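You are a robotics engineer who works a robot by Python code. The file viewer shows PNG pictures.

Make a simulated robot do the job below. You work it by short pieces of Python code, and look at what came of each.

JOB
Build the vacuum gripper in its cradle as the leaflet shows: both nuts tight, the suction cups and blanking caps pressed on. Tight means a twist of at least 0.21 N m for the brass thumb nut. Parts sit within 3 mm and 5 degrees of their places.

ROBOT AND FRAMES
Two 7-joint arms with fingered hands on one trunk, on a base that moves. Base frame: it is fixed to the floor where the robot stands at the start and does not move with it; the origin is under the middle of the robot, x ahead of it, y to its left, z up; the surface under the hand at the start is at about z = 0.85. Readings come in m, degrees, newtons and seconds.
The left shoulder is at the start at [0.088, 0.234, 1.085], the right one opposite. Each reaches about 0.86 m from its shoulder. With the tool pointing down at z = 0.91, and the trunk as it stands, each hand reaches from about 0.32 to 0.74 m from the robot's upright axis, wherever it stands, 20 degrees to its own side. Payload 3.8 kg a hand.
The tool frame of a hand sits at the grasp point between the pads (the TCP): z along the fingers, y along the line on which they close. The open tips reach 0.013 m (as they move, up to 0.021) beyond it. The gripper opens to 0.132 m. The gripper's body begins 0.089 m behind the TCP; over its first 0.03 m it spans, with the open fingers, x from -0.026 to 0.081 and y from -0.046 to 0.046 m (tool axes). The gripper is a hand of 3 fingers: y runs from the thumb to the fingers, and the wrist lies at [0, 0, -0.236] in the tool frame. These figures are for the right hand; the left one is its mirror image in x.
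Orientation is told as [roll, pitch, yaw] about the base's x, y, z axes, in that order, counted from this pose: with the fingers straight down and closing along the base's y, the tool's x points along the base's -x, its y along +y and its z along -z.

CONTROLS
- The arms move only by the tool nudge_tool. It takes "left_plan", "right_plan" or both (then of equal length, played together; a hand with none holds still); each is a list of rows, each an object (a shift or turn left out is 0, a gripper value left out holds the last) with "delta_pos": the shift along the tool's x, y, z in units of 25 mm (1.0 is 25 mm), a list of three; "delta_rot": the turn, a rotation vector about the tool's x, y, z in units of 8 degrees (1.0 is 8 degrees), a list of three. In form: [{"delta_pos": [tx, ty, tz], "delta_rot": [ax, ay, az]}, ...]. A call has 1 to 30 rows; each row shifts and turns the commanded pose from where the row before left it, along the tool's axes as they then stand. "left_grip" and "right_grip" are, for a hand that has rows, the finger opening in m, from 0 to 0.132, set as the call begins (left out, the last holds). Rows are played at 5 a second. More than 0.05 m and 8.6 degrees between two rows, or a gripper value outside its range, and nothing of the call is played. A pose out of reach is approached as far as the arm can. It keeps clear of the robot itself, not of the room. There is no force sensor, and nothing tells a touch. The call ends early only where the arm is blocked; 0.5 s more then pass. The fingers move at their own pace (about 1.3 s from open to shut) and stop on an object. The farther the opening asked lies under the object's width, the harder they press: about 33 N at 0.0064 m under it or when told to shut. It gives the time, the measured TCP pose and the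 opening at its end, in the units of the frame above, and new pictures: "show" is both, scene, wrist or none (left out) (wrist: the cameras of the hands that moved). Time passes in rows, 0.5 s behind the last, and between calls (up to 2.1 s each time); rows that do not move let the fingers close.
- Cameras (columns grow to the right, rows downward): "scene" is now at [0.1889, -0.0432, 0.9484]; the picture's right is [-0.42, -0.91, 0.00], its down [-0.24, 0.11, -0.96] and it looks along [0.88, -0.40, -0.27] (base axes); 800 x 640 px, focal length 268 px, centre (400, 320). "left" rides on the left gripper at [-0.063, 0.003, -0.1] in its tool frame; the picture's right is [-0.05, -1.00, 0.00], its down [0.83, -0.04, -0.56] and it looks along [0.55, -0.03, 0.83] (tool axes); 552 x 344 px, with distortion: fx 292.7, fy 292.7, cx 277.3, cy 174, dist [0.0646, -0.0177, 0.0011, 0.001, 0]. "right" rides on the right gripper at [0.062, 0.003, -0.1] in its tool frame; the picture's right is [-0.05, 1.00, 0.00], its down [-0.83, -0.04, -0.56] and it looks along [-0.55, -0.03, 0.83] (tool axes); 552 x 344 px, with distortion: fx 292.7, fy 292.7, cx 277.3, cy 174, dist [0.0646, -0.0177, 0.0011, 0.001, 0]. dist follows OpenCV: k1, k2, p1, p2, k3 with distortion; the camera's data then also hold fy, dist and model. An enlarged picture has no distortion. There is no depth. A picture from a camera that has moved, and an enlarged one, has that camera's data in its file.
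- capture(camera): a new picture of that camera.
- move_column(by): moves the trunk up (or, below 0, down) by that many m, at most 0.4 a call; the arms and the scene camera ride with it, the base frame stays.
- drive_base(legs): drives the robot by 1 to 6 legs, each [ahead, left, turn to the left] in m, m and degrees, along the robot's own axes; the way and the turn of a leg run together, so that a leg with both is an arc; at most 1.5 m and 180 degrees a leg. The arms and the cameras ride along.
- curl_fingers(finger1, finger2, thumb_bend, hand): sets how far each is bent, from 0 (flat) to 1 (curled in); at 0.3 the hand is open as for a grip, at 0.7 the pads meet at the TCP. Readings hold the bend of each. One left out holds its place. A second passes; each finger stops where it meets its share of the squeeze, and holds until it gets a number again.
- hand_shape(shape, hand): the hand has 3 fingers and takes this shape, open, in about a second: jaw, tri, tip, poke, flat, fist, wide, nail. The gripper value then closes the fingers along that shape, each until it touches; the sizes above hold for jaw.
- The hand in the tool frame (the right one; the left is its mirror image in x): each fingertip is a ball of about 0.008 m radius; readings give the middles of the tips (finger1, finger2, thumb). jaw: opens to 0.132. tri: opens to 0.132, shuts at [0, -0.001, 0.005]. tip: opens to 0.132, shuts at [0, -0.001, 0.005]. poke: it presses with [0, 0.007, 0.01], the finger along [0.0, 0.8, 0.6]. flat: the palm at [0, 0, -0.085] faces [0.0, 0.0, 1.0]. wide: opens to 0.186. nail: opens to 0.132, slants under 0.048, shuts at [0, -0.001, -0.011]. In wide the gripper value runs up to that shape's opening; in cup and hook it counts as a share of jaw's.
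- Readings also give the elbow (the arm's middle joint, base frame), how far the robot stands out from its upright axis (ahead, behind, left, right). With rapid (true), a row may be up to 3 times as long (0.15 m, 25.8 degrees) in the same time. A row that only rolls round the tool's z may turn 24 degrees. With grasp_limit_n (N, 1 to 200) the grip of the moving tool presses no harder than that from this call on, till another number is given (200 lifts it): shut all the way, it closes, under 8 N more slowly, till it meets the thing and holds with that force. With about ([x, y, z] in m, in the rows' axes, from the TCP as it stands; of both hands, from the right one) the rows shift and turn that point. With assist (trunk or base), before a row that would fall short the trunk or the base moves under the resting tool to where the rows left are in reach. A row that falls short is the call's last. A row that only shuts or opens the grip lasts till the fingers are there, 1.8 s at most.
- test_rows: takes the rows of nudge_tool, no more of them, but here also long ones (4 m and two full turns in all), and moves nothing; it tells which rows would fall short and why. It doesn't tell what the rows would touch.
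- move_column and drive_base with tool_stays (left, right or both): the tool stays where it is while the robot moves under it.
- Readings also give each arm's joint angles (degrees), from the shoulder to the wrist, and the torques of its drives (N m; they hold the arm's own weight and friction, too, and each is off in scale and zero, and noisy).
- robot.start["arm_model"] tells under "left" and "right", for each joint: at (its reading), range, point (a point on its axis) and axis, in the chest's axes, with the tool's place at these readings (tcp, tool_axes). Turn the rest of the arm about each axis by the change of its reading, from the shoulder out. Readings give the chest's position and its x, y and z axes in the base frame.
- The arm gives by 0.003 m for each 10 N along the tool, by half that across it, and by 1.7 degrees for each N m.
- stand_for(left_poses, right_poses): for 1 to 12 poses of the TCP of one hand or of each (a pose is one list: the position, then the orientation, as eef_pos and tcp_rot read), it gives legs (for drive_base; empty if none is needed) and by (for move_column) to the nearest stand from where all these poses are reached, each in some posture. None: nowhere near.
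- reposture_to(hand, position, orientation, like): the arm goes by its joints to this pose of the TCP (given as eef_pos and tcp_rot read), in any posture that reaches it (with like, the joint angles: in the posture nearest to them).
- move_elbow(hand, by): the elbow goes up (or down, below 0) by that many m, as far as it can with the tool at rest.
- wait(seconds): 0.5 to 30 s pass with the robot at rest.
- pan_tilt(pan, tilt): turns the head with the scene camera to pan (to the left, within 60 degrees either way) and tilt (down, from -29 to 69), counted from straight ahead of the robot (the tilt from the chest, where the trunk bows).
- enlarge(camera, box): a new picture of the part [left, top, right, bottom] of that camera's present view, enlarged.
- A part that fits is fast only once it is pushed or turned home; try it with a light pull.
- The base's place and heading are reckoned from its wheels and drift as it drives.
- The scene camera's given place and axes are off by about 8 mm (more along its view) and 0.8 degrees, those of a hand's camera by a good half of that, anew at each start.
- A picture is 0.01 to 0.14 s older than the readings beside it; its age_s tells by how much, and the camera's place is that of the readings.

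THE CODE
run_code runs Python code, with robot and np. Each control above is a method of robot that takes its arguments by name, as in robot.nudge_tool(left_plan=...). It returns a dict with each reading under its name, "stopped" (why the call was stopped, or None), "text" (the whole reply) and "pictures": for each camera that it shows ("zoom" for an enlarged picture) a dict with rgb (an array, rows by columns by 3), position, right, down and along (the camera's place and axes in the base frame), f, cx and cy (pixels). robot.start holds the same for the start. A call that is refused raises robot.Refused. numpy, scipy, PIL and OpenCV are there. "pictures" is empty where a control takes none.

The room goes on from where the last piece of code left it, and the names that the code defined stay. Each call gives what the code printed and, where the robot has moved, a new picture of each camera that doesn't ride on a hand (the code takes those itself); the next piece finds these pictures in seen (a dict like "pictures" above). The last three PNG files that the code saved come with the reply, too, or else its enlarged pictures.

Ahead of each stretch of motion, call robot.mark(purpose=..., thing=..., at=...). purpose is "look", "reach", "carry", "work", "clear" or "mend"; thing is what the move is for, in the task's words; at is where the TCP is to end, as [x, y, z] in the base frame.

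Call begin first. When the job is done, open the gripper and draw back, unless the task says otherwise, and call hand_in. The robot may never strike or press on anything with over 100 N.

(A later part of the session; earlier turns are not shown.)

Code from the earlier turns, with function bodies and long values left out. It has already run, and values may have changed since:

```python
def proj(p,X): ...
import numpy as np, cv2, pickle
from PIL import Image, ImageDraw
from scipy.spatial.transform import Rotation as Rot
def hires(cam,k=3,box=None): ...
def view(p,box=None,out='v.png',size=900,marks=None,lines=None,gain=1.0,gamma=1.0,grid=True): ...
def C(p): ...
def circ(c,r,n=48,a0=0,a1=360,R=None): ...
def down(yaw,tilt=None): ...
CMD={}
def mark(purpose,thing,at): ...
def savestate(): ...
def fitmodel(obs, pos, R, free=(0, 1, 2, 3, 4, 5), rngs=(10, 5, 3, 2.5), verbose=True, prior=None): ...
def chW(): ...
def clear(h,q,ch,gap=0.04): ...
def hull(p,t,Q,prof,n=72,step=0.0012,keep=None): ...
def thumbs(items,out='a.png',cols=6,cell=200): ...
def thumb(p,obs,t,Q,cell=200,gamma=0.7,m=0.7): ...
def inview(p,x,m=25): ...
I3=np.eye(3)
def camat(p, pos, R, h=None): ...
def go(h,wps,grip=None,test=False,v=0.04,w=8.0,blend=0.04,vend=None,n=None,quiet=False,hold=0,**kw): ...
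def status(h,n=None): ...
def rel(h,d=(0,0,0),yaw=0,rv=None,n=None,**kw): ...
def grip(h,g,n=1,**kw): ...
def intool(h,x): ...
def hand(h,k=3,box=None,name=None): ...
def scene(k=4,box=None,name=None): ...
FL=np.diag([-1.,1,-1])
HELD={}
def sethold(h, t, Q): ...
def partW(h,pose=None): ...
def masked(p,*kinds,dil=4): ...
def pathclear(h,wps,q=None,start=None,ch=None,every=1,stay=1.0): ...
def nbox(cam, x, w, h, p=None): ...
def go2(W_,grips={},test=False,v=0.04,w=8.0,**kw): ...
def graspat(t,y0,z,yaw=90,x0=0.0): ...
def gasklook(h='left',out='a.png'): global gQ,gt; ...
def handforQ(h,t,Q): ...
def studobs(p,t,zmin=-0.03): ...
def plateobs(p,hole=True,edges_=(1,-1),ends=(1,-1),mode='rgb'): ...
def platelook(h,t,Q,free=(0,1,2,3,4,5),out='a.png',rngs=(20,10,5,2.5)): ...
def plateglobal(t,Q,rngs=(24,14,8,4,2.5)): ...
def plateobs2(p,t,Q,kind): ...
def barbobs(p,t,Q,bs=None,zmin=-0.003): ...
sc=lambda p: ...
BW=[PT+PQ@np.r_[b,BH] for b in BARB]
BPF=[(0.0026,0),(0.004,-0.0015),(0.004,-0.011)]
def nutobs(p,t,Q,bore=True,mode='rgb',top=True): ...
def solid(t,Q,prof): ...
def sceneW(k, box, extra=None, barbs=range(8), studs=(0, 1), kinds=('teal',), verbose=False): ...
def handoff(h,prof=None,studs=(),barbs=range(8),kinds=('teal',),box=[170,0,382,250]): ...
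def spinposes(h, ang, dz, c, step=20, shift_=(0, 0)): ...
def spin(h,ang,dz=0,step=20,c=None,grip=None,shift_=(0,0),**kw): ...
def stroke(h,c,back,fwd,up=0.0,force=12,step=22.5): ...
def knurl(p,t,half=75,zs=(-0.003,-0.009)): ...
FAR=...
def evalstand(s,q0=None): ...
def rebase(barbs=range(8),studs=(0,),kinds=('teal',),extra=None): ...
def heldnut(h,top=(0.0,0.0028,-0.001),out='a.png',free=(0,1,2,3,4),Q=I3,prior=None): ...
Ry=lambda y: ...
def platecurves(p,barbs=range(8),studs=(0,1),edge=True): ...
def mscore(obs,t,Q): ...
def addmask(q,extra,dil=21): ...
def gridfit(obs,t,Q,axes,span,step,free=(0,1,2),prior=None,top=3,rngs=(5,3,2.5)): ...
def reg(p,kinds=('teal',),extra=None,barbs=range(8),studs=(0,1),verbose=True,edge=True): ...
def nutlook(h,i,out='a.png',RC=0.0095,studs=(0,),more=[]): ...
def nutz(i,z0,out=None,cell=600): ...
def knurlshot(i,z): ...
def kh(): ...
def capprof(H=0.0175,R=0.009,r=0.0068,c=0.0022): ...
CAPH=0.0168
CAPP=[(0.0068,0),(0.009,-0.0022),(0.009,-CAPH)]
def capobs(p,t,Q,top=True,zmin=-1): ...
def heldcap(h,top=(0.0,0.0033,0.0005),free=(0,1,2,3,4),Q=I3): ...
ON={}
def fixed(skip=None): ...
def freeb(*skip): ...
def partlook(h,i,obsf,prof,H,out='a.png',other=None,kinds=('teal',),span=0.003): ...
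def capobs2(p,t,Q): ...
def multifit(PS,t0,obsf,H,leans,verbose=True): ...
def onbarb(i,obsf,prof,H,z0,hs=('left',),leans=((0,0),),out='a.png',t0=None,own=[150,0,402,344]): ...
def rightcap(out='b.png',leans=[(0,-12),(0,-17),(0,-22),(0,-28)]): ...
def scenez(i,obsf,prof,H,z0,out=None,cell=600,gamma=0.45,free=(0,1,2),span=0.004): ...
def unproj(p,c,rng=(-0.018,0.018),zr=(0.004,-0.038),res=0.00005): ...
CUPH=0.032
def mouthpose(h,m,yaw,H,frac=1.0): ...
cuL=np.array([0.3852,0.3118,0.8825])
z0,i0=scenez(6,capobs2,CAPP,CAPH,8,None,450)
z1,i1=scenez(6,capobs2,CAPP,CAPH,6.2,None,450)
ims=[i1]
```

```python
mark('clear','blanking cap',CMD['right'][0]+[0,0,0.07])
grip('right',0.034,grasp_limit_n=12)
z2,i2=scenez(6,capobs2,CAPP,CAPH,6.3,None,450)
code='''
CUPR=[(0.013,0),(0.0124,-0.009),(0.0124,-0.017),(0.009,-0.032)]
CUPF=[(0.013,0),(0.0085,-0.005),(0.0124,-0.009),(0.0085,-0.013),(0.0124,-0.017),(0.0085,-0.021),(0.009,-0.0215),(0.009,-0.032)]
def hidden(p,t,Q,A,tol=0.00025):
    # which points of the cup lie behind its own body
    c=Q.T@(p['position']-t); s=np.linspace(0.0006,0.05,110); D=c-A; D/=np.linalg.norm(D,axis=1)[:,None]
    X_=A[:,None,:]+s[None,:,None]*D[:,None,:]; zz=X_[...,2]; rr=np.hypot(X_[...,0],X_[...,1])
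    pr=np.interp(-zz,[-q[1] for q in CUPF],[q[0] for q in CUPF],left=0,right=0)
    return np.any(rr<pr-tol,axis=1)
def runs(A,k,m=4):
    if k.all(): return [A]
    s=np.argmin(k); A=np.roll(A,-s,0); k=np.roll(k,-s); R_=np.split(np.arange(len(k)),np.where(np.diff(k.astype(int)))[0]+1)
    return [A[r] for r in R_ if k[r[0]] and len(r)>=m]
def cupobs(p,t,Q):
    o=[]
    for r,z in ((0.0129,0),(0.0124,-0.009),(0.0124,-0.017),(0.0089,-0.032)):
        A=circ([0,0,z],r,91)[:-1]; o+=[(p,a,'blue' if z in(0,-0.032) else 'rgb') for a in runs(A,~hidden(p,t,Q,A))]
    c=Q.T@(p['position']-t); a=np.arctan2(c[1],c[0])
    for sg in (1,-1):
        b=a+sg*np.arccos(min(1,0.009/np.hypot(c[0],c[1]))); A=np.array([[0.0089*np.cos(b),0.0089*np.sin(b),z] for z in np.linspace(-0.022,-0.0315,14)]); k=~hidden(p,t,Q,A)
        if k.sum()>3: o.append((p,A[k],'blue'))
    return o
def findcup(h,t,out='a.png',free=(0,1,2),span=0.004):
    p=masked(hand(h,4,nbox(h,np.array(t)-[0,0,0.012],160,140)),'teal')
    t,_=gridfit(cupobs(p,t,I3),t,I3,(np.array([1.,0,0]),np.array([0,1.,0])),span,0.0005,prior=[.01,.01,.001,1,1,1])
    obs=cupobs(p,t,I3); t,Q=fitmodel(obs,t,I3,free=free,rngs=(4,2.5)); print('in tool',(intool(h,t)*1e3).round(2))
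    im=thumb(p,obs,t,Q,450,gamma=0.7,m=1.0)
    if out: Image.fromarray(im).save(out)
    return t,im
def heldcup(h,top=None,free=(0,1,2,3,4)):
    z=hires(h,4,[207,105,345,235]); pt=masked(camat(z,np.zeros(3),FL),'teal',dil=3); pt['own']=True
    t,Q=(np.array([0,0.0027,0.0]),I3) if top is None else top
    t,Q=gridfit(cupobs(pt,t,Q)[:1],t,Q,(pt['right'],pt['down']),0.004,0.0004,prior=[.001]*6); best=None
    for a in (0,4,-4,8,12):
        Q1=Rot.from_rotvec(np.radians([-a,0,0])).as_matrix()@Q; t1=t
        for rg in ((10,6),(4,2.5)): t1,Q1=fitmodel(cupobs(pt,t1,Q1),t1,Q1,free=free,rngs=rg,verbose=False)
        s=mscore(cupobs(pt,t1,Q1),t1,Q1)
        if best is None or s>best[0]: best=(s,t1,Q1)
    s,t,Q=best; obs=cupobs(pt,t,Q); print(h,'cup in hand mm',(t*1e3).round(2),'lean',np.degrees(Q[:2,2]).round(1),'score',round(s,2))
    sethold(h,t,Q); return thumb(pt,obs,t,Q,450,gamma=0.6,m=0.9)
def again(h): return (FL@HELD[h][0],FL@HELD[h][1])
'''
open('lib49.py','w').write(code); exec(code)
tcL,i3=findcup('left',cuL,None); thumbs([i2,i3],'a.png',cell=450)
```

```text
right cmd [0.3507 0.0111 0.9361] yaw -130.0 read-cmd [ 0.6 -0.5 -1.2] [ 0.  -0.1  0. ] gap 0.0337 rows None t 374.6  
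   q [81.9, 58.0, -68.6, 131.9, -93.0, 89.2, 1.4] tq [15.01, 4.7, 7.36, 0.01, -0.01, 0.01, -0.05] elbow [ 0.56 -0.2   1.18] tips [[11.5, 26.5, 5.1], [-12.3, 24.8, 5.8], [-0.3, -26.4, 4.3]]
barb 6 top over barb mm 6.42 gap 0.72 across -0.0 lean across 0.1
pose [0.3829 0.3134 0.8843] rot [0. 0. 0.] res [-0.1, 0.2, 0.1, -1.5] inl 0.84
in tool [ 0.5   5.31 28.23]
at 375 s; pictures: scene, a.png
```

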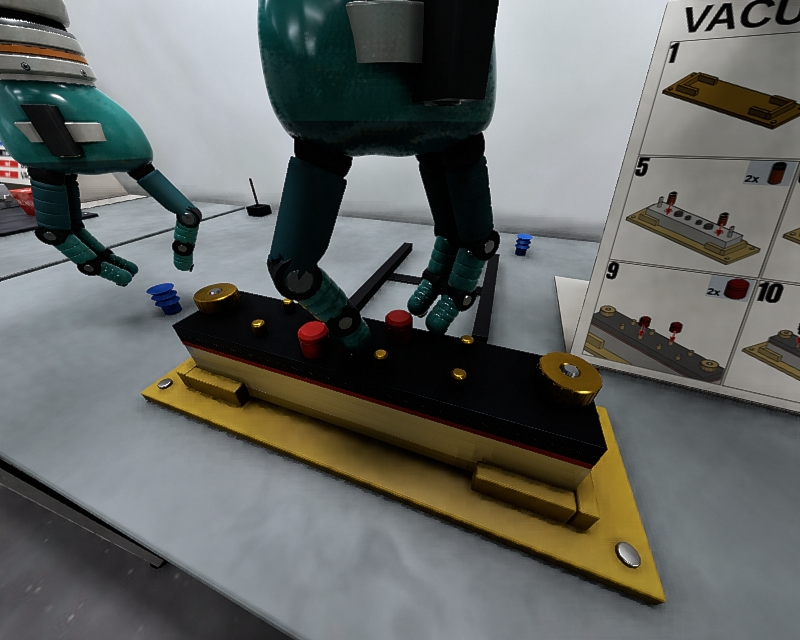

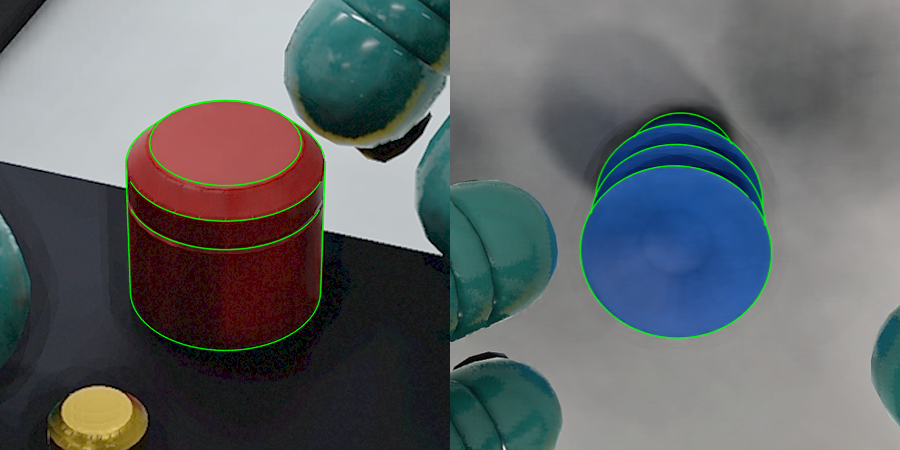

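```python
ON[6]=(BW[6]+[0,0,0.0063],CAPP)
b=masked(sceneW(6,[290,285,490,400],extra=fixed(),studs=(),barbs=freeb()),'teal')
for i in range(8):
    if not inview(b,BW[i],30): continue
    if i in ON:
        t=ON[i][0]; t1,_=fitmodel(capobs2(b,t,I3),t,I3,free=(2,),rngs=(5,3,2.5),verbose=False); t2,_=fitmodel(capobs2(b,t,I3),t,I3,free=(0,1,2),rngs=(5,3,2.5),verbose=False)
    else:
        t=BW[i]; ob=[(b,k,'yellow') for k in hull(b,t,I3,BPF,n=36,step=0.0005,keep=lambda A:A[:,2]>-0.003)]
        t1,_=fitmodel(ob,t,I3,free=(2,),rngs=(5,3,2.5),verbose=False); t2,_=fitmodel(ob,t,I3,free=(0,1,2),rngs=(5,3,2.5),verbose=False,prior=[.0001]*6)
    print(i,((t1-BW[i])*1e3).round(2),((t2-BW[i])*1e3).round(2))
view(b,None,'a.png',1300,gamma=0.4)
tL,QL=onbarb(6,capobs2,CAPP,CAPH,6.3,hs=('right',),out='b.png')
```

```text
1 [0.  0.  6.2] [-0.04  0.11  6.16]
2 [ 0.    0.   -0.07] [-0.03  0.   -0.04]
3 [ 0.    0.   -0.11] [-0.03 -0.15 -0.04]
5 [0. 0. 0.] [0. 0. 0.]
6 [0.   0.   6.41] [0.51 0.17 6.05]
7 [0.   0.   0.23] [ 0.01 -0.16  0.24]
right off aim [-1.22  0.83 -0.82]
top [0.04 0.08 6.35] mouth [ -0.01   0.05 -10.45] gap over plate 0.65 lean [0.2 0.1]
at 375 s; pictures: a.png, b.png
```

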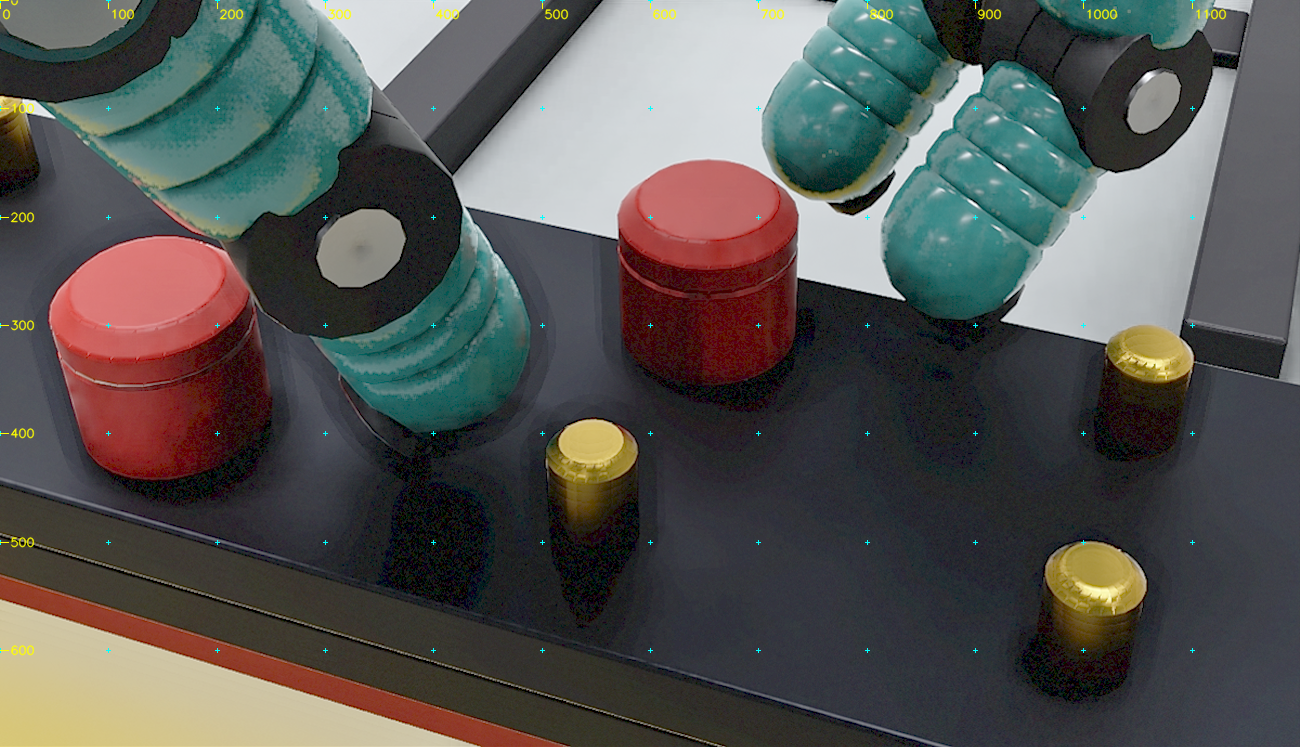

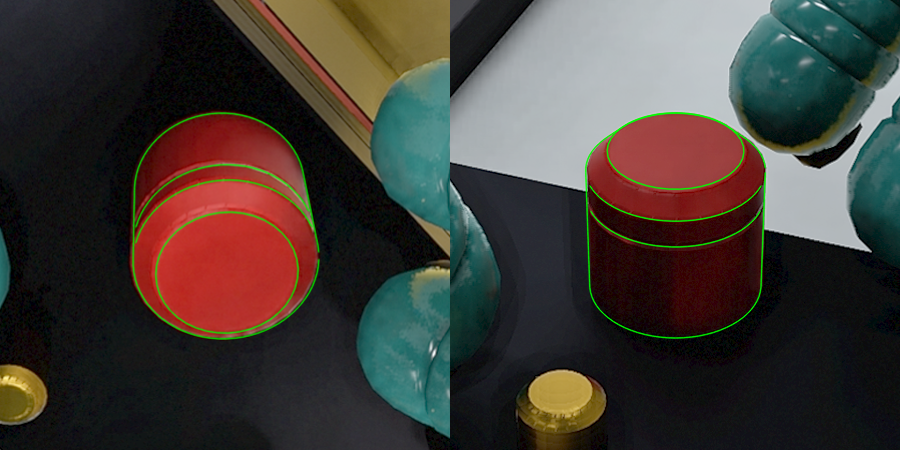

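```python
ON[6]=(BW[6]+[0,0,0.0063],CAPP); savestate()
x=intool('left',tcL); e=x-[0,0.0025,0.0002]; e[:2]*=0.85; pR=CMD['right'][0]
wL=[(CMD['left'][0]+CMD['left'][1]@(e*[1,1,0.25]),None,0.005),(CMD['left'][0]+CMD['left'][1]@e,None)]
wR=[(pR+[0,0,0.06],down(230),0.04),([0.52,0.02,1.03],down(236))]
mark('reach','suction cup',wL[-1][0])
go2({'right':wR,'left':wL})
ST=robot.hand_shape(shape='jaw',hand='right'); status('right')
grip('left',0.0165,grasp_limit_n=12)
Image.fromarray(heldcup('left')).save('a.png')
ps=scene(6,nbox('scene',tcL,100,80)); view(ps,None,'b.png',800,gamma=0.6)
```

```text
right cmd [0.52 0.02 1.03] yaw -124.0 read-cmd [ 0.4 -0.6  0.6] [0.1 0.1 0.3] gap 0.0333 rows 9 t 376.8  
   q [85.8, 74.0, -60.4, 109.1, -80.8, 95.9, -40.5] tq [15.98, 6.11, 8.38, -0.73, -0.1, -0.02, 0.01] elbow [ 0.57 -0.28  1.23] tips [[11.7, 24.9, 5.2], [-12.3, 24.8, 5.8], [-0.3, -26.4, 4.3]]
left cmd [0.385  0.3114 0.8845] yaw 45.0 read-cmd [ 1.8 -2.   0.3] [ 0.   0.  -0.1] gap 0.0357 rows 9 t 376.8  
   q [93.5, 23.1, -79.6, 52.8, -89.1, 81.7, -47.2] tq [18.42, 5.86, 5.98, -0.07, -0.12, 0.22, 0.07] elbow [0.1  0.27 1.16] tips [[-11.8, 25.2, 4.2], [12.7, 25.8, 5.5], [0.0, -27.1, 3.4]]
right cmd [0.52 0.02 1.03] yaw -124.0 read-cmd [ 0.1 -0.5  0.5] [0.  0.  0.3] gap 0.1248 rows None t 377.7  
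   q [85.8, 74.0, -60.4, 109.1, -80.8, 95.9, -40.4] tq [16.05, 6.74, 8.64, -0.69, -0.08, 0.04, -0.07] elbow [ 0.57 -0.28  1.23] tips [[12.0, 72.6, 6.1], [-12.5, 72.9, 5.6], [-0.6, -72.4, 4.7]]
left cmd [0.385  0.3114 0.8845] yaw 45.0 read-cmd [ 1.8 -2.1  0.3] [ 0.   0.  -0.1] gap 0.018 rows None t 379.3  
   q [93.5, 23.1, -79.6, 52.8, -89.1, 81.7, -47.2] tq [18.17, 5.0, 6.46, -0.69, -0.16, 0.13, 0.14] elbow [0.1  0.27 1.16] tips [[-11.6, 16.8, 5.0], [11.4, 17.5, 5.0], [-0.3, -15.9, 3.2]]
left cup in hand mm [-0.46  3.04 -0.5 ] lean [0.6 1.7] score 6.36
at 379 s; pictures: scene, a.png, b.png
```

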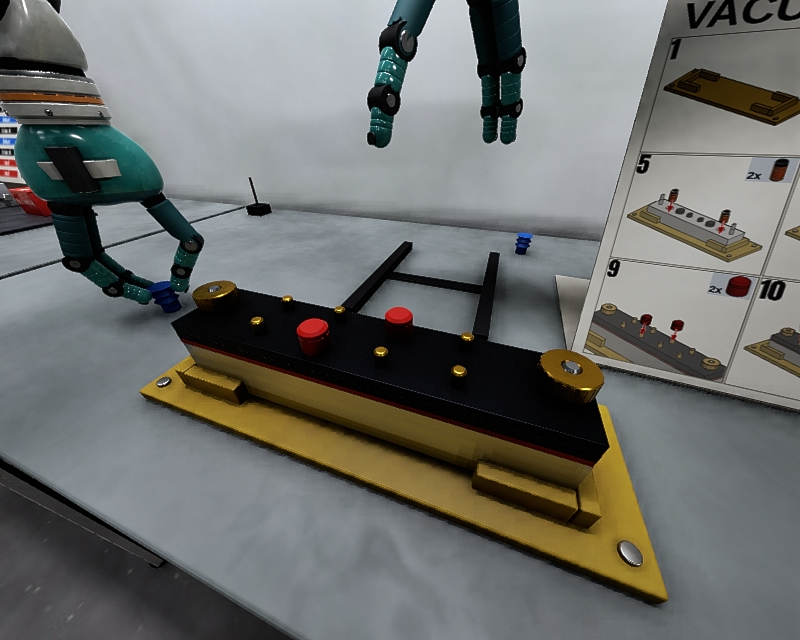

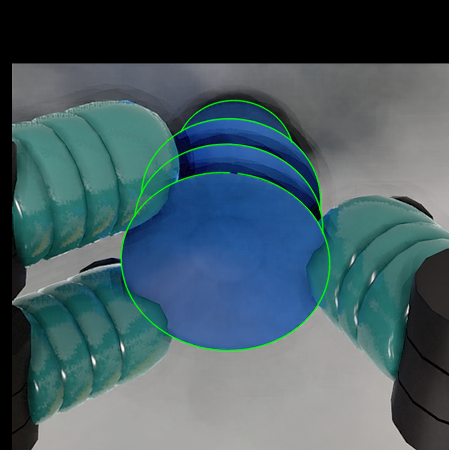

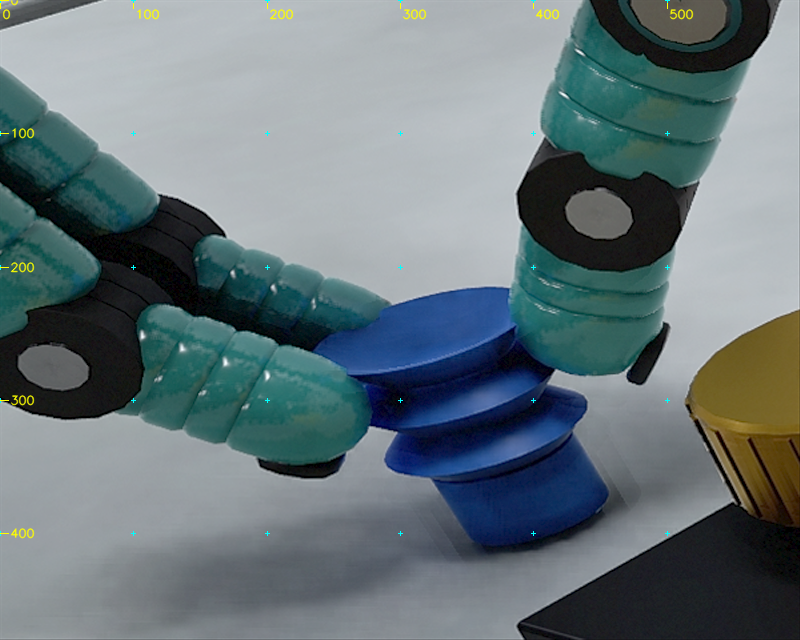

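```python
code='''
def cuplook(h,i,out='a.png'):
    t,Q=partW(h); H=CUPH; ex=[solid(t,Q,CUPR)]+fixed(); bs=freeb(i)
    ph=hand(h,4,[150,0,402,344]); b=masked(sceneW(6,nbox('scene',t-[0,0,0.022],140,130),extra=ex,studs=(),barbs=bs),'teal')
    a=reg(ph,extra=ex,studs=(),barbs=bs,verbose=False); d=a['position']-ph['position']; print('hand off aim',(d*1e3).round(2))
    for p in (a,b):
        near=[solid(t_,I3,pf) for k,(t_,pf) in ON.items() if np.linalg.norm(t_-p['position'])<np.linalg.norm(t-p['position']) and p is b]
        addmask(p,near,9)
    ta,_=fitmodel(cupobs(a,t+d,Q),t+d,Q,free=(0,1,2),rngs=(6,3,2.5),verbose=False,prior=[.0005]*6)
    tb,_=gridfit(cupobs(b,t+d,Q),t+d,Q,(b['right'],b['down']),0.003,0.0003,prior=[.0003]*6)
    t=(ta+tb)/2
    for rg in ((10,6),(4,2.5)):
        obs=cupobs(a,t,Q)+cupobs(b,t,Q); t,Q=fitmodel(obs,t,Q,free=(0,1,2,3,4),rngs=rg,prior=[.002,.002,.002,.03,.03,.03],verbose=False)
    f=lambda x:((x-BW[i])*1e3).round(2)
    print('top-barb: hand',f(ta),'scene',f(tb),'both',f(t),'MOUTH',f(t+Q@[0,0,-H]),'lean',np.degrees(Q[:2,2]).round(2))
    ims=[]
    for p in (a,b):
        H_,W=p['rgb'].shape[:2]; m=min(H_,W,700); c=proj(p,t-[0,0,H*0.65]); c=np.clip(c,m/2,[W-m/2,H_-m/2])
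        ims.append(view(p,[*(c-m/2),*(c+m/2)],None,560,gamma=0.55,grid=False,lines=[proj(p,c[0]) for c in platecurves(p,freeb(),())]+[(proj(p,t+k[1]@Q.T),(255,0,255)) for k in obs if k[0] is p]))
    thumbs(ims,out,cell=560); return t,Q,d
'''
open('lib50.py','w').write(code); exec(code)
pos,R=mouthpose('left',BW[5]+[-0.0015,0.001,0.005],20,CUPH); pL=CMD['left'][0]
wL=[(pL+[0,0,0.115],down(42),0.05),(pos+[0,0.005,0.04],R,0.03),(pos,R)]
c4=FAR['cu4']; gR=graspat(c4,0.0025,c4[2]+0.03,yaw=240)
wR=[([0.69,-0.02,1.03],down(240),0.06),(gR+[0,0,0.04],down(240),0.03),(gR,down(240))]
q=pathclear('right',wR,every=2); go2({'right':wR,'left':wL},test=True)
mark('carry','suction cup',pos-[0,0,0.014])
go2({'right':wR,'left':wL},{'right':0.038},v=0.034)
i1=heldcup('left',again('left')); tc4,i2=findcup('right',c4,None); thumbs([i1,i2],'b.png',cell=450)
t,Q,d=cuplook('left',5); print(clear('right',ST['right_joint angles'],chW()))
```

```text
[0.532 0.017 1.03 ] [ 86.  75. -61. 107. -81.  95. -43.] 0.0 [ 0.57 -0.28  1.23] [0.061 0.208]
[0.593 0.003 1.03 ] [ 85.  78. -63.  99. -81.  95. -56.] 0.0001 [ 0.57 -0.29  1.24] [0.063 0.182]
[ 0.663 -0.016  1.026] [ 84.  79. -64.  86. -82.  95. -72.] 0.0001 [ 0.57 -0.3   1.23] [0.061 0.113]
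[ 0.706 -0.056  0.987] [ 79.  82. -66.  82. -83.  89. -81.] 0.0001 [ 0.57 -0.32  1.22] [0.051 0.071]
[ 0.718 -0.085  0.935] [ 73.  84. -68.  82. -83.  82. -85.] 0.0 [ 0.57 -0.34  1.21] [0.038 0.059]
[ 0.718 -0.085  0.913] [ 71.  83. -69.  82. -84.  79. -85.] 0.0 [ 0.57 -0.34  1.2 ] [0.027 0.059]
13 every row is in reach
right cmd [ 0.7178 -0.0852  0.9128] yaw -120.0 read-cmd [ 1.2 -1.7 -2.1] [-0.1 -0.  -0.3] gap 0.038 rows 15 t 382.8  
   q [66.2, 82.2, -62.3, 82.0, -86.5, 81.2, -84.2] tq [13.87, 13.31, 8.61, -0.52, -0.01, -0.04, -0.01] elbow [ 0.57 -0.34  1.19] tips [[12.3, 26.6, 5.5], [-12.4, 27.1, 5.8], [0.6, -28.1, 3.7]]
left cmd [0.3532 0.0512 0.9665] yaw 20.0 read-cmd [ 1.2 -1.1 -0.4] [-0.3 -0.1  0.2] gap 0.018 rows 15 t 382.8  
   q [105.0, 18.1, -77.4, 93.3, -86.0, 86.4, -23.7] tq [13.85, 4.58, 7.73, -0.77, -0.14, 0.15, 0.17] elbow [0.13 0.24 1.22] tips [[-11.6, 16.8, 5.0], [11.4, 17.5, 5.0], [0.1, -17.1, 4.3]]
left cup in hand mm [-0.35  2.57 -0.71] lean [0.6 0.1] score 6.49
pose [ 0.7207 -0.0847  0.8848] rot [0. 0. 0.] res [0.0, 0.1, 0.0, -1.6] inl 0.83
in tool [ 1.88  2.18 28.03]
hand off aim [ 2.39 -1.31 -0.32]
top-barb: hand [ 1.15 -0.72 36.45] scene [-0.49 -1.26 35.79] both [ 0.26 -0.45 35.28] MOUTH [0.52 0.24 3.29] lean [-0.47 -1.24]
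(0.018347503527313236, 0.059080710421829746)
at 383 s; pictures: scene, b.png, a.png
```

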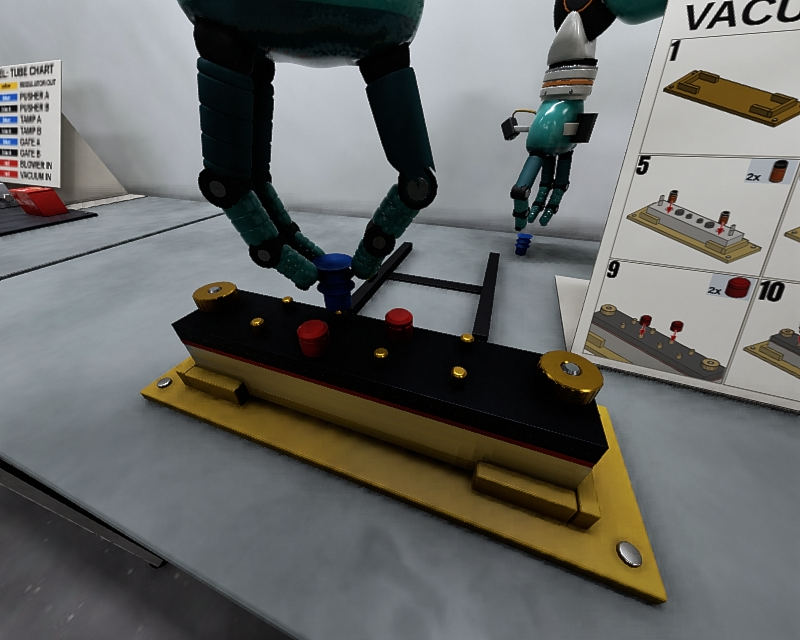

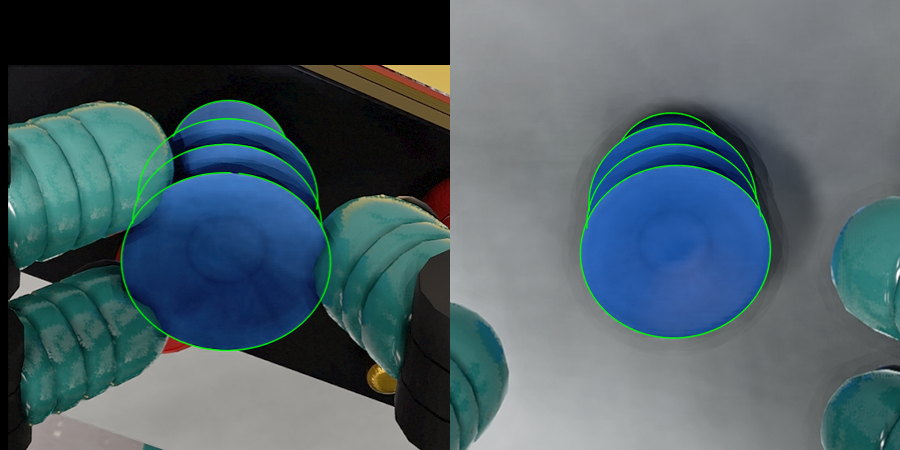

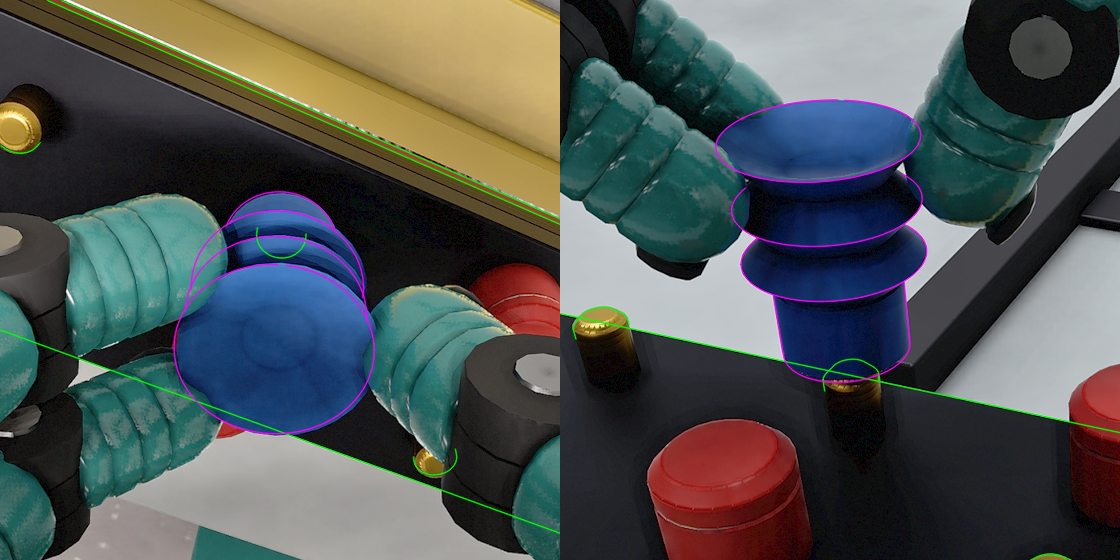

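```python
p,R=CMD['left']
go('left',[(p+np.array([-0.3,-0.1,-2.0])*1e-3,R,0),(p+np.array([-0.3,-0.1,-13.2])*1e-3,R)],n=7)
t,Q,d=cuplook('left',5); z0,_=scenez(5,cupobs,CUPR,CUPH,22.5,'b.png',500)
```

```text
left cmd [0.3529 0.0511 0.9533] yaw 20.0 read-cmd [ 2.5 -1.1 -0.5] [-0.3  0.   0.2] gap 0.0149 rows 7 t 384.7  
   q [104.0, 17.6, -78.3, 93.2, -87.1, 85.6, -23.8] tq [14.09, 4.96, 7.74, -0.57, -0.24, 0.14, 0.18] elbow [0.13 0.24 1.21] tips [[-11.6, 16.8, 5.0], [12.1, 16.0, 5.4], [0.4, -16.3, 4.2]]
hand off aim [ 2.95 -0.97  0.9 ]
top-barb: hand [ 1.09 -0.39 24.2 ] scene [ 1.49  0.21 22.48] both [ 0.45 -0.01 22.98] MOUTH [-0.01 -0.17 -9.02] lean [0.83 0.27]
barb 5 top over barb mm 23.23 gap 2.33 across -0.17 lean across -0.2
at 385 s; pictures: scene, a.png, b.png
```

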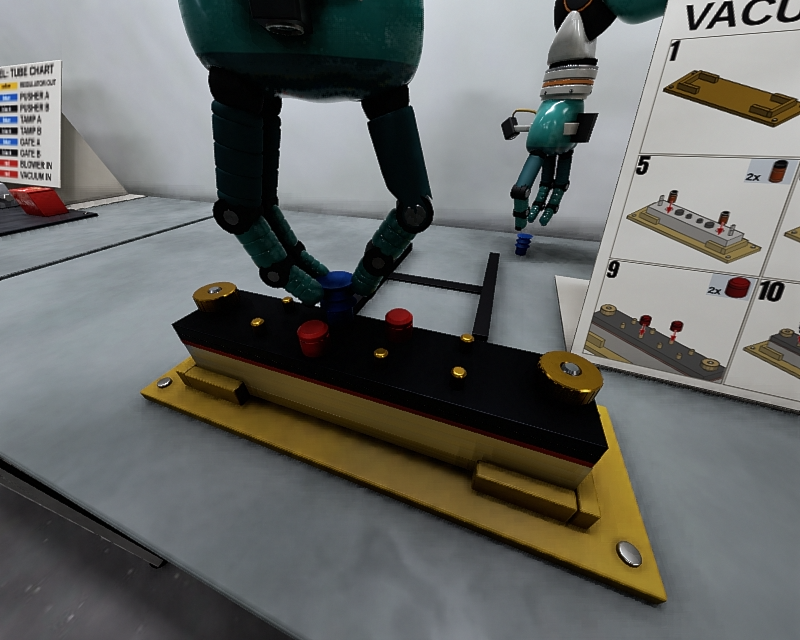

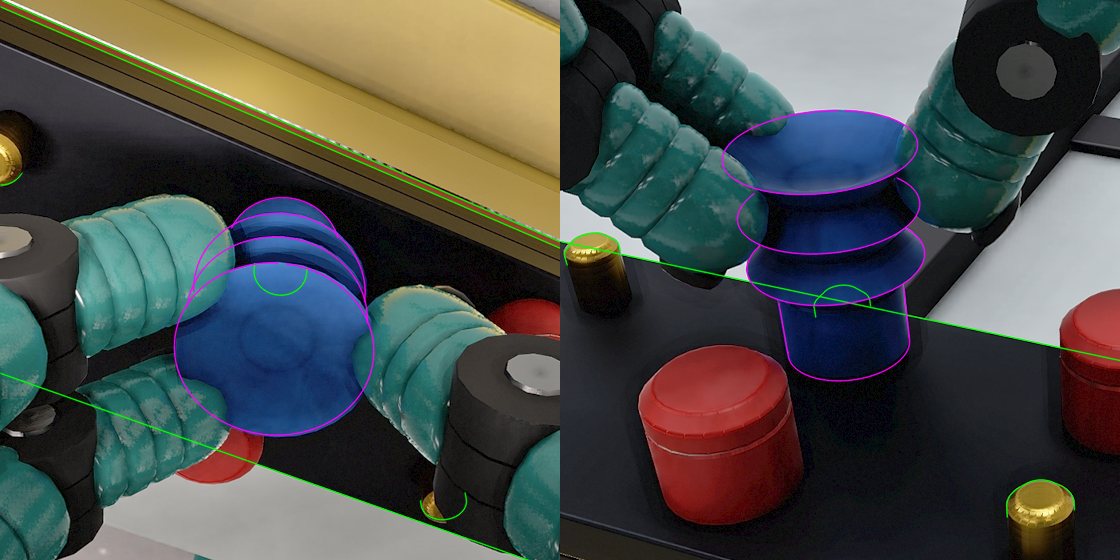

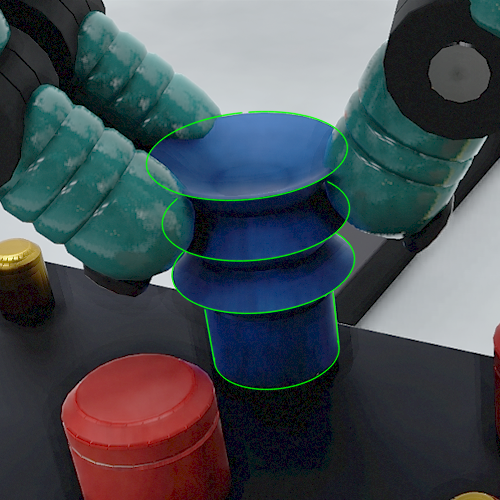

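```python
mark('work','suction cup',CMD['left'][0]-[0,0,0.002])
grip('left',0.0115,grasp_limit_n=25)
z1,i1=scenez(5,cupobs,CUPR,CUPH,23,None,450)
rel('left',(0,0,-8),n=5)
z2,i2=scenez(5,cupobs,CUPR,CUPH,22,None,450); thumbs([i1,i2],'a.png',cell=450)
```

```text
left cmd [0.3529 0.0511 0.9533] yaw 20.0 read-cmd [ 6.1 -2.2  2.6] [-0.4 -0.3  0.2] gap 0.0137 rows None t 385.6  
   q [104.0, 17.6, -78.1, 93.1, -87.1, 85.4, -23.8] tq [12.04, 4.59, 4.46, -0.23, 0.2, 1.5, 0.1] elbow [0.13 0.24 1.22] tips [[-12.1, 8.0, 1.8], [11.7, 16.4, 5.1], [0.1, -6.6, -0.3]]
barb 5 top over barb mm 23.05 gap 2.15 across 2.43 lean across 5.0
left cmd [0.3529 0.0511 0.9453] yaw 20.0 read-cmd [ 2.8 -3.4 16.2] [ 0.3 -0.3  0.1] gap 0.0141 rows 5 t 387.1  
   q [104.7, 17.2, -77.9, 92.8, -86.8, 86.2, -23.6] tq [2.7, 1.7, -3.98, -1.18, -1.1, -0.46, 0.19] elbow [0.13 0.24 1.22] tips [[-11.8, 9.8, 2.2], [12.7, 16.3, 6.1], [0.8, -19.2, 5.4]]
barb 5 top over barb mm 21.15 gap 0.25 across 0.14 lean across 0.6
at 387 s; pictures: scene, a.png
```

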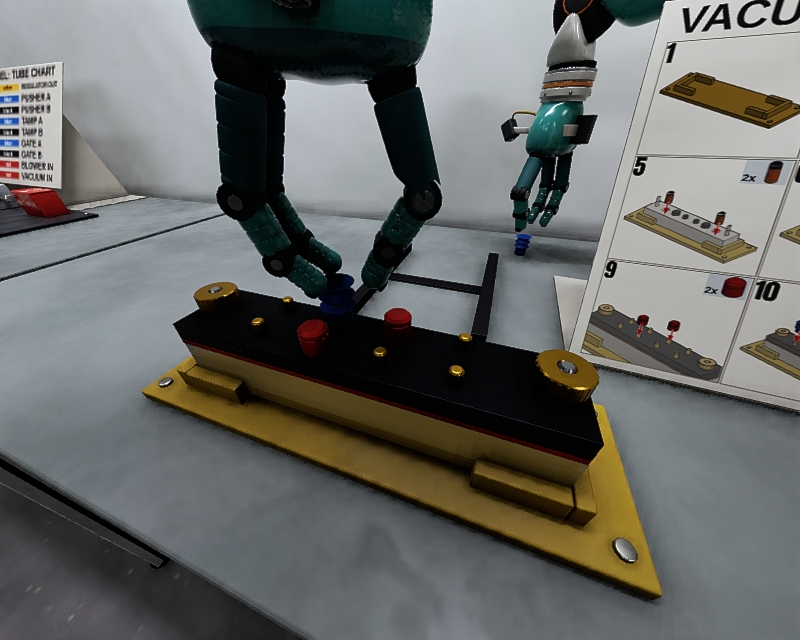

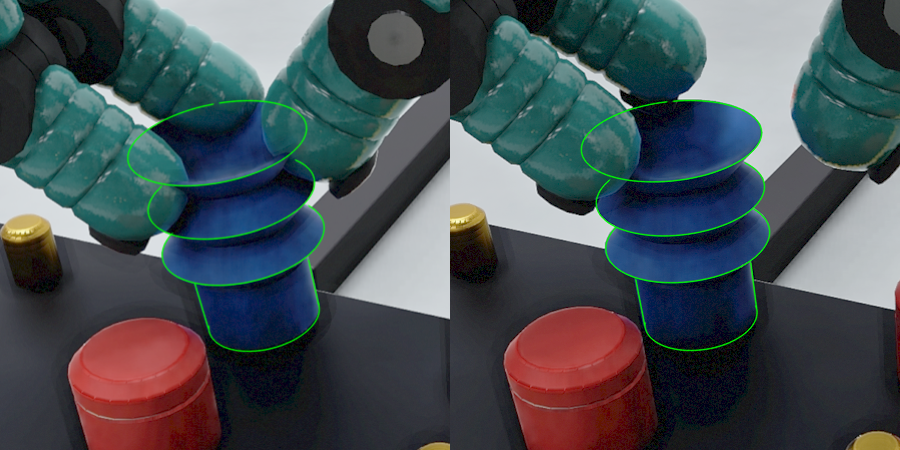

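```python
mark('clear','suction cup',CMD['left'][0]+[0,0,0.03])
rel('left',(0,0,28),n=4)
z2,i2=scenez(5,cupobs,CUPR,CUPH,21.5,'a.png',600)
```

```text
left cmd [0.3529 0.0511 0.9733] yaw 20.0 read-cmd [2.  0.2 0.3] [0.2 0.2 0.1] gap 0.0104 rows 4 t 388.4  
   q [105.8, 18.2, -76.8, 93.0, -85.2, 87.4, -24.0] tq [13.95, 4.43, 7.81, -1.19, -0.13, 0.16, 0.07] elbow [0.13 0.24 1.23] tips [[-12.4, 14.5, 6.1], [12.0, 14.5, 6.2], [-0.1, -14.9, 3.3]]
barb 5 top over barb mm 21.13 gap 0.23 across 0.13 lean across 0.5
at 388 s; pictures: scene, a.png
```

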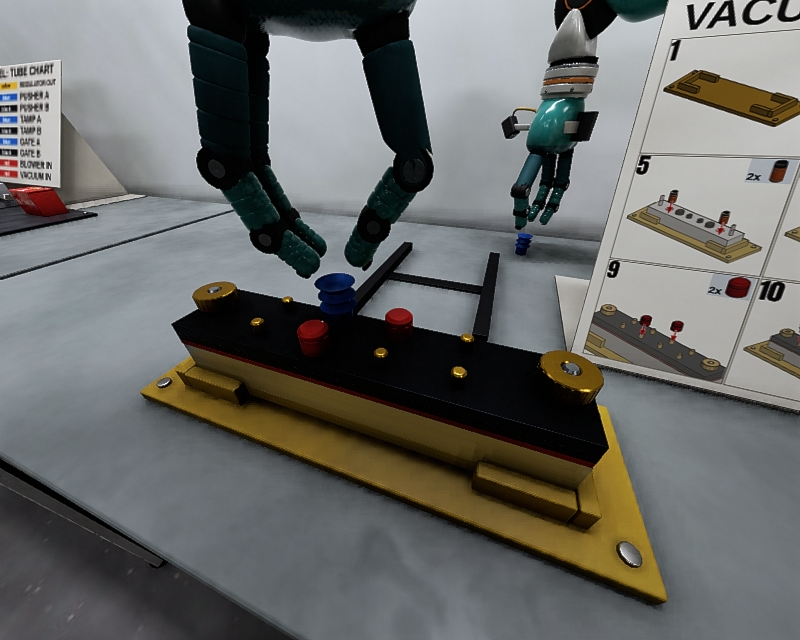

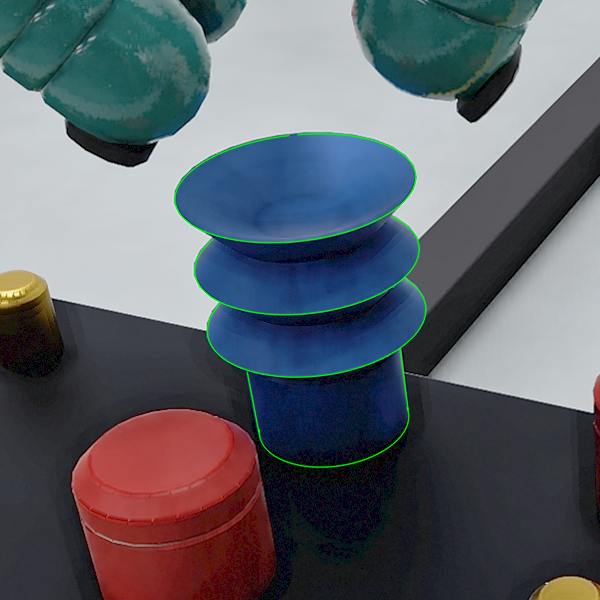

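```python
ON[5]=(BW[5]+[0,0,0.021],CUPR); savestate()
mark('reach','suction cup',tc4)
ST=robot.move_elbow(hand='right',by=0.04); status('right'); print(clear('right',ST['right_joint angles'],chW()))
tc4,i2=findcup('right',tc4,'a.png')
x=intool('right',tc4); e=x-[0.0002,0.0028,0.0]; e[:2]*=0.85; pL=CMD['left'][0]
wR=[(CMD['right'][0]+CMD['right'][1]@(e*[1,1,0.25]),None,0.005),(CMD['right'][0]+CMD['right'][1]@e,None)]
wL=[(pL+[0,0.005,0.04],down(25),0.03),([0.27,0.22,1.04],down(70),0.08),([0.11,0.31,1.04],down(110))]
q=pathclear('right',wR); go2({'right':wR,'left':wL},test=True)
```

```text
right cmd [ 0.7178 -0.0852  0.9128] yaw -120.0 read-cmd [-0.3 -2.4 -0. ] [ 0.2 -0.3  0.2] gap 0.038 rows None t 389.7  
   q [82.7, 84.4, -86.7, 82.4, -77.9, 72.9, -85.8] tq [14.48, 8.25, 8.58, -1.42, -0.03, 0.04, -0.06] elbow [ 0.57 -0.33  1.23] tips [[12.3, 26.6, 5.5], [-12.4, 27.1, 5.8], [0.6, -28.1, 3.7]]
(0.040687126220240566, 0.060445822961256696)
pose [ 0.7207 -0.0848  0.8831] rot [0. 0. 0.] res [0.1, 0.1, -0.1, -2.0] inl 0.81
in tool [ 1.81  2.29 29.72]
[ 0.718 -0.084  0.902] [ 82.  83. -87.  81. -78.  72. -86.] 0.0 [ 0.57 -0.33  1.22] [0.034 0.059]
[ 0.718 -0.084  0.889] [ 81.  82. -87.  81. -78.  71. -86.] 0.0 [ 0.57 -0.33  1.22] [0.027 0.059]
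[ 0.718 -0.084  0.883] [ 80.  82. -87.  80. -79.  70. -86.] 0.0 [ 0.57 -0.32  1.22] [0.024 0.059]
15 every row is in reach
at 390 s; pictures: scene, a.png
```

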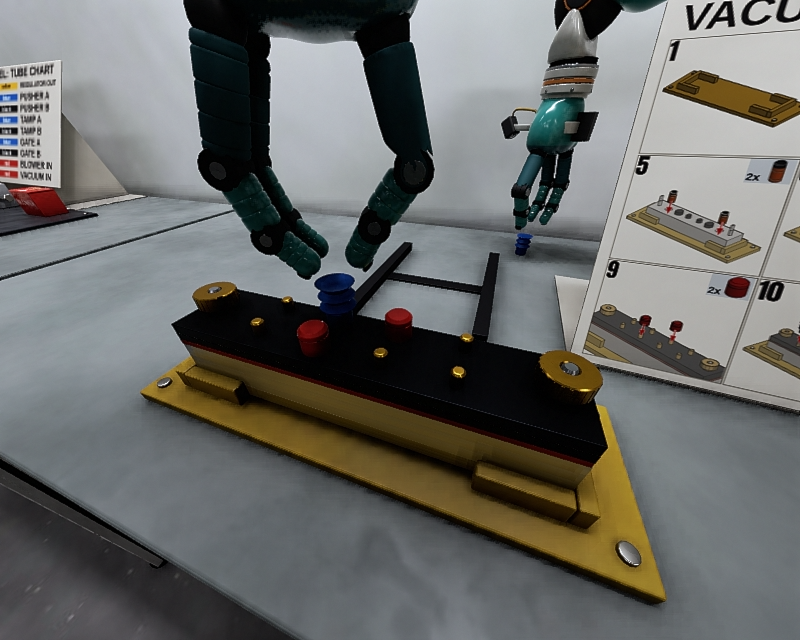

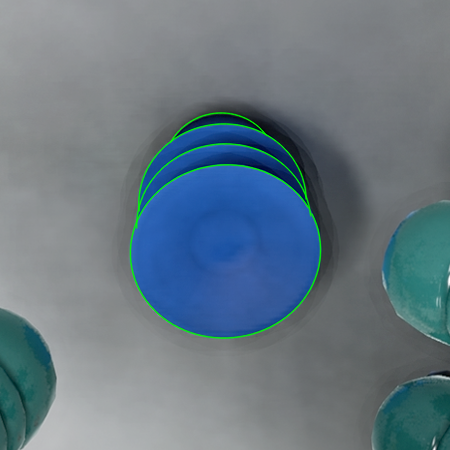

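```python
code='''
def takecup(h,t,zt=-0.001):
    x=intool(h,t); e=x-[0.0002 if h=='right' else -0.0002,0.0028,zt]; e[:2]*=0.85; p,R=CMD[h]
    go(h,[(p+R@(e*[1,1,0.25]),None,0.005),(p+R@e,None)],n=5)
    grip(h,0.0165,grasp_limit_n=12)
    return heldcup(h,(np.array([0,0.0028,-zt]),I3))
'''
open('lib51.py','w').write(code); exec(code)
Image.fromarray(takecup('right',tc4)).save('a.png'); print(clear('right',ST['right_joint angles'],chW()))
```

```text
right cmd [ 0.7181 -0.0839  0.8821] yaw -120.0 read-cmd [ 0.3 -1.9 -0.7] [ 0.1 -0.3  0.2] gap 0.038 rows 5 t 391.1  
   q [79.7, 82.3, -87.2, 81.1, -78.8, 69.5, -85.7] tq [14.76, 9.21, 8.05, -1.09, -0.07, -0.07, -0.01] elbow [ 0.57 -0.33  1.22] tips [[12.3, 26.6, 5.5], [-12.4, 27.1, 5.8], [0.6, -28.1, 3.7]]
right cmd [ 0.7181 -0.0839  0.8821] yaw -120.0 read-cmd [ 0.2 -2.  -0.8] [ 0.1 -0.3  0.2] gap 0.0172 rows None t 392.2  
   q [79.7, 82.3, -87.1, 81.1, -78.8, 69.5, -85.7] tq [15.33, 9.65, 7.96, -1.35, -0.05, 0.02, -0.03] elbow [ 0.57 -0.33  1.22] tips [[11.4, 16.8, 5.3], [-11.8, 16.9, 5.1], [0.1, -16.6, 3.5]]
right cup in hand mm [0.54 2.85 1.8 ] lean [ 0.4 -0.1] score 6.26
(0.023099267392521536, 0.06018155646406623)
at 392 s; pictures: scene, a.png
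```

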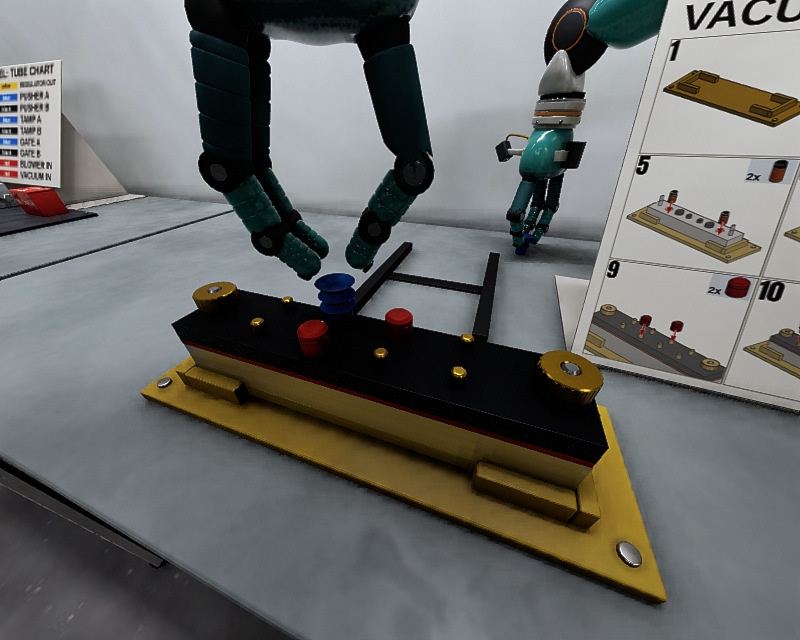

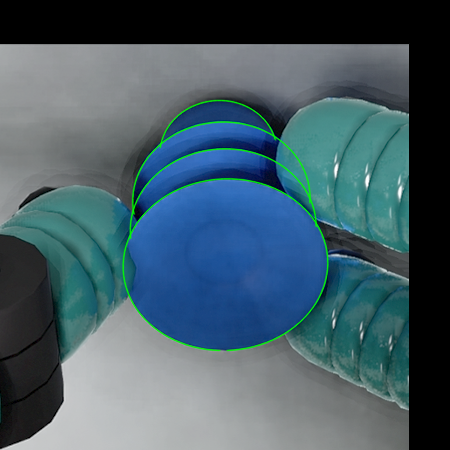

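```python
pos,R=mouthpose('right',BW[4]+[0.001,0,0.006],250,CUPH); pR=CMD['right'][0]
wR=[(pR+[0,0.005,0.12],down(240),0.06),([0.55,0.07,1.02],down(245),0.08),(pos+[0.005,0,0.04],R,0.03),(pos,R)]
q=pathclear('right',wR,every=3); go2({'right':wR,'left':wL},test=True)
mark('carry','suction cup',pos-[0,0,0.015])
go2({'right':wR,'left':wL},{'left':0.06},v=0.036)
i1=heldcup('right',again('right'))
t,Q,d=cuplook('right',4)
```

```text
[ 0.718 -0.083  0.895] [ 81.  83. -87.  81. -78.  71. -86.] 0.0 [ 0.57 -0.33  1.22] [0.03  0.059]
[ 0.703 -0.066  0.993] [ 91.  85. -83.  83. -77.  84. -83.] 0.0 [ 0.56 -0.33  1.26] [0.076 0.074]
[0.62  0.008 1.013] [ 96.  78. -83.  92. -77.  86. -68.] 0.0001 [ 0.57 -0.29  1.26] [0.089 0.158]
[0.523 0.069 1.017] [101.  68. -82.  99. -77.  86. -53.] 0.0001 [ 0.56 -0.23  1.27] [0.099 0.22 ]
[0.411 0.09  1.009] [104.  59. -82. 109. -77.  83. -36.] 0.0001 [ 0.55 -0.17  1.27] [0.108 0.235]
[0.353 0.098 0.973] [103.  51. -84. 113. -81.  79. -27.] 0.0001 [ 0.53 -0.14  1.26] [0.099 0.248]
17 every row is in reach
right cmd [0.3518 0.0984 0.9653] yaw -110.0 read-cmd [ 0.1 -0.3  0.5] [-0.1  0.  -0.2] gap 0.0165 rows 18 t 396.3  
   q [102.5, 50.3, -84.7, 113.0, -81.6, 78.9, -26.5] tq [18.21, 5.63, 8.71, -0.92, 0.01, -0.02, -0.02] elbow [ 0.53 -0.13  1.26] tips [[11.4, 16.8, 5.3], [-11.8, 16.9, 5.1], [0.1, -16.6, 3.5]]
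left cmd [0.11 0.31 1.04] yaw 110.0 read-cmd [ 1.3 -1.  -1.9] [0.1 0.  0. ] gap 0.0593 rows 18 t 396.3  
   q [96.5, 79.0, -73.0, 117.3, -75.2, 89.3, 29.3] tq [11.15, 3.84, 7.66, -1.88, -0.05, 0.08, 0.07] elbow [-0.19  0.32  1.27] tips [[-12.1, 37.8, 4.6], [11.3, 37.8, 5.5], [0.1, -39.2, 4.1]]
right cup in hand mm [0.28 3.08 2.21] lean [0.1 0.3] score 6.98
hand off aim [-1.77  0.34 -0.53]
top-barb: hand [-0.49  0.47 37.83] scene [-0.76 -0.21 37.3 ] both [-0.65  0.13 37.19] MOUTH [-0.51  0.19  5.19] lean [-0.26 -0.11]
at 396 s; pictures: scene, a.png
```

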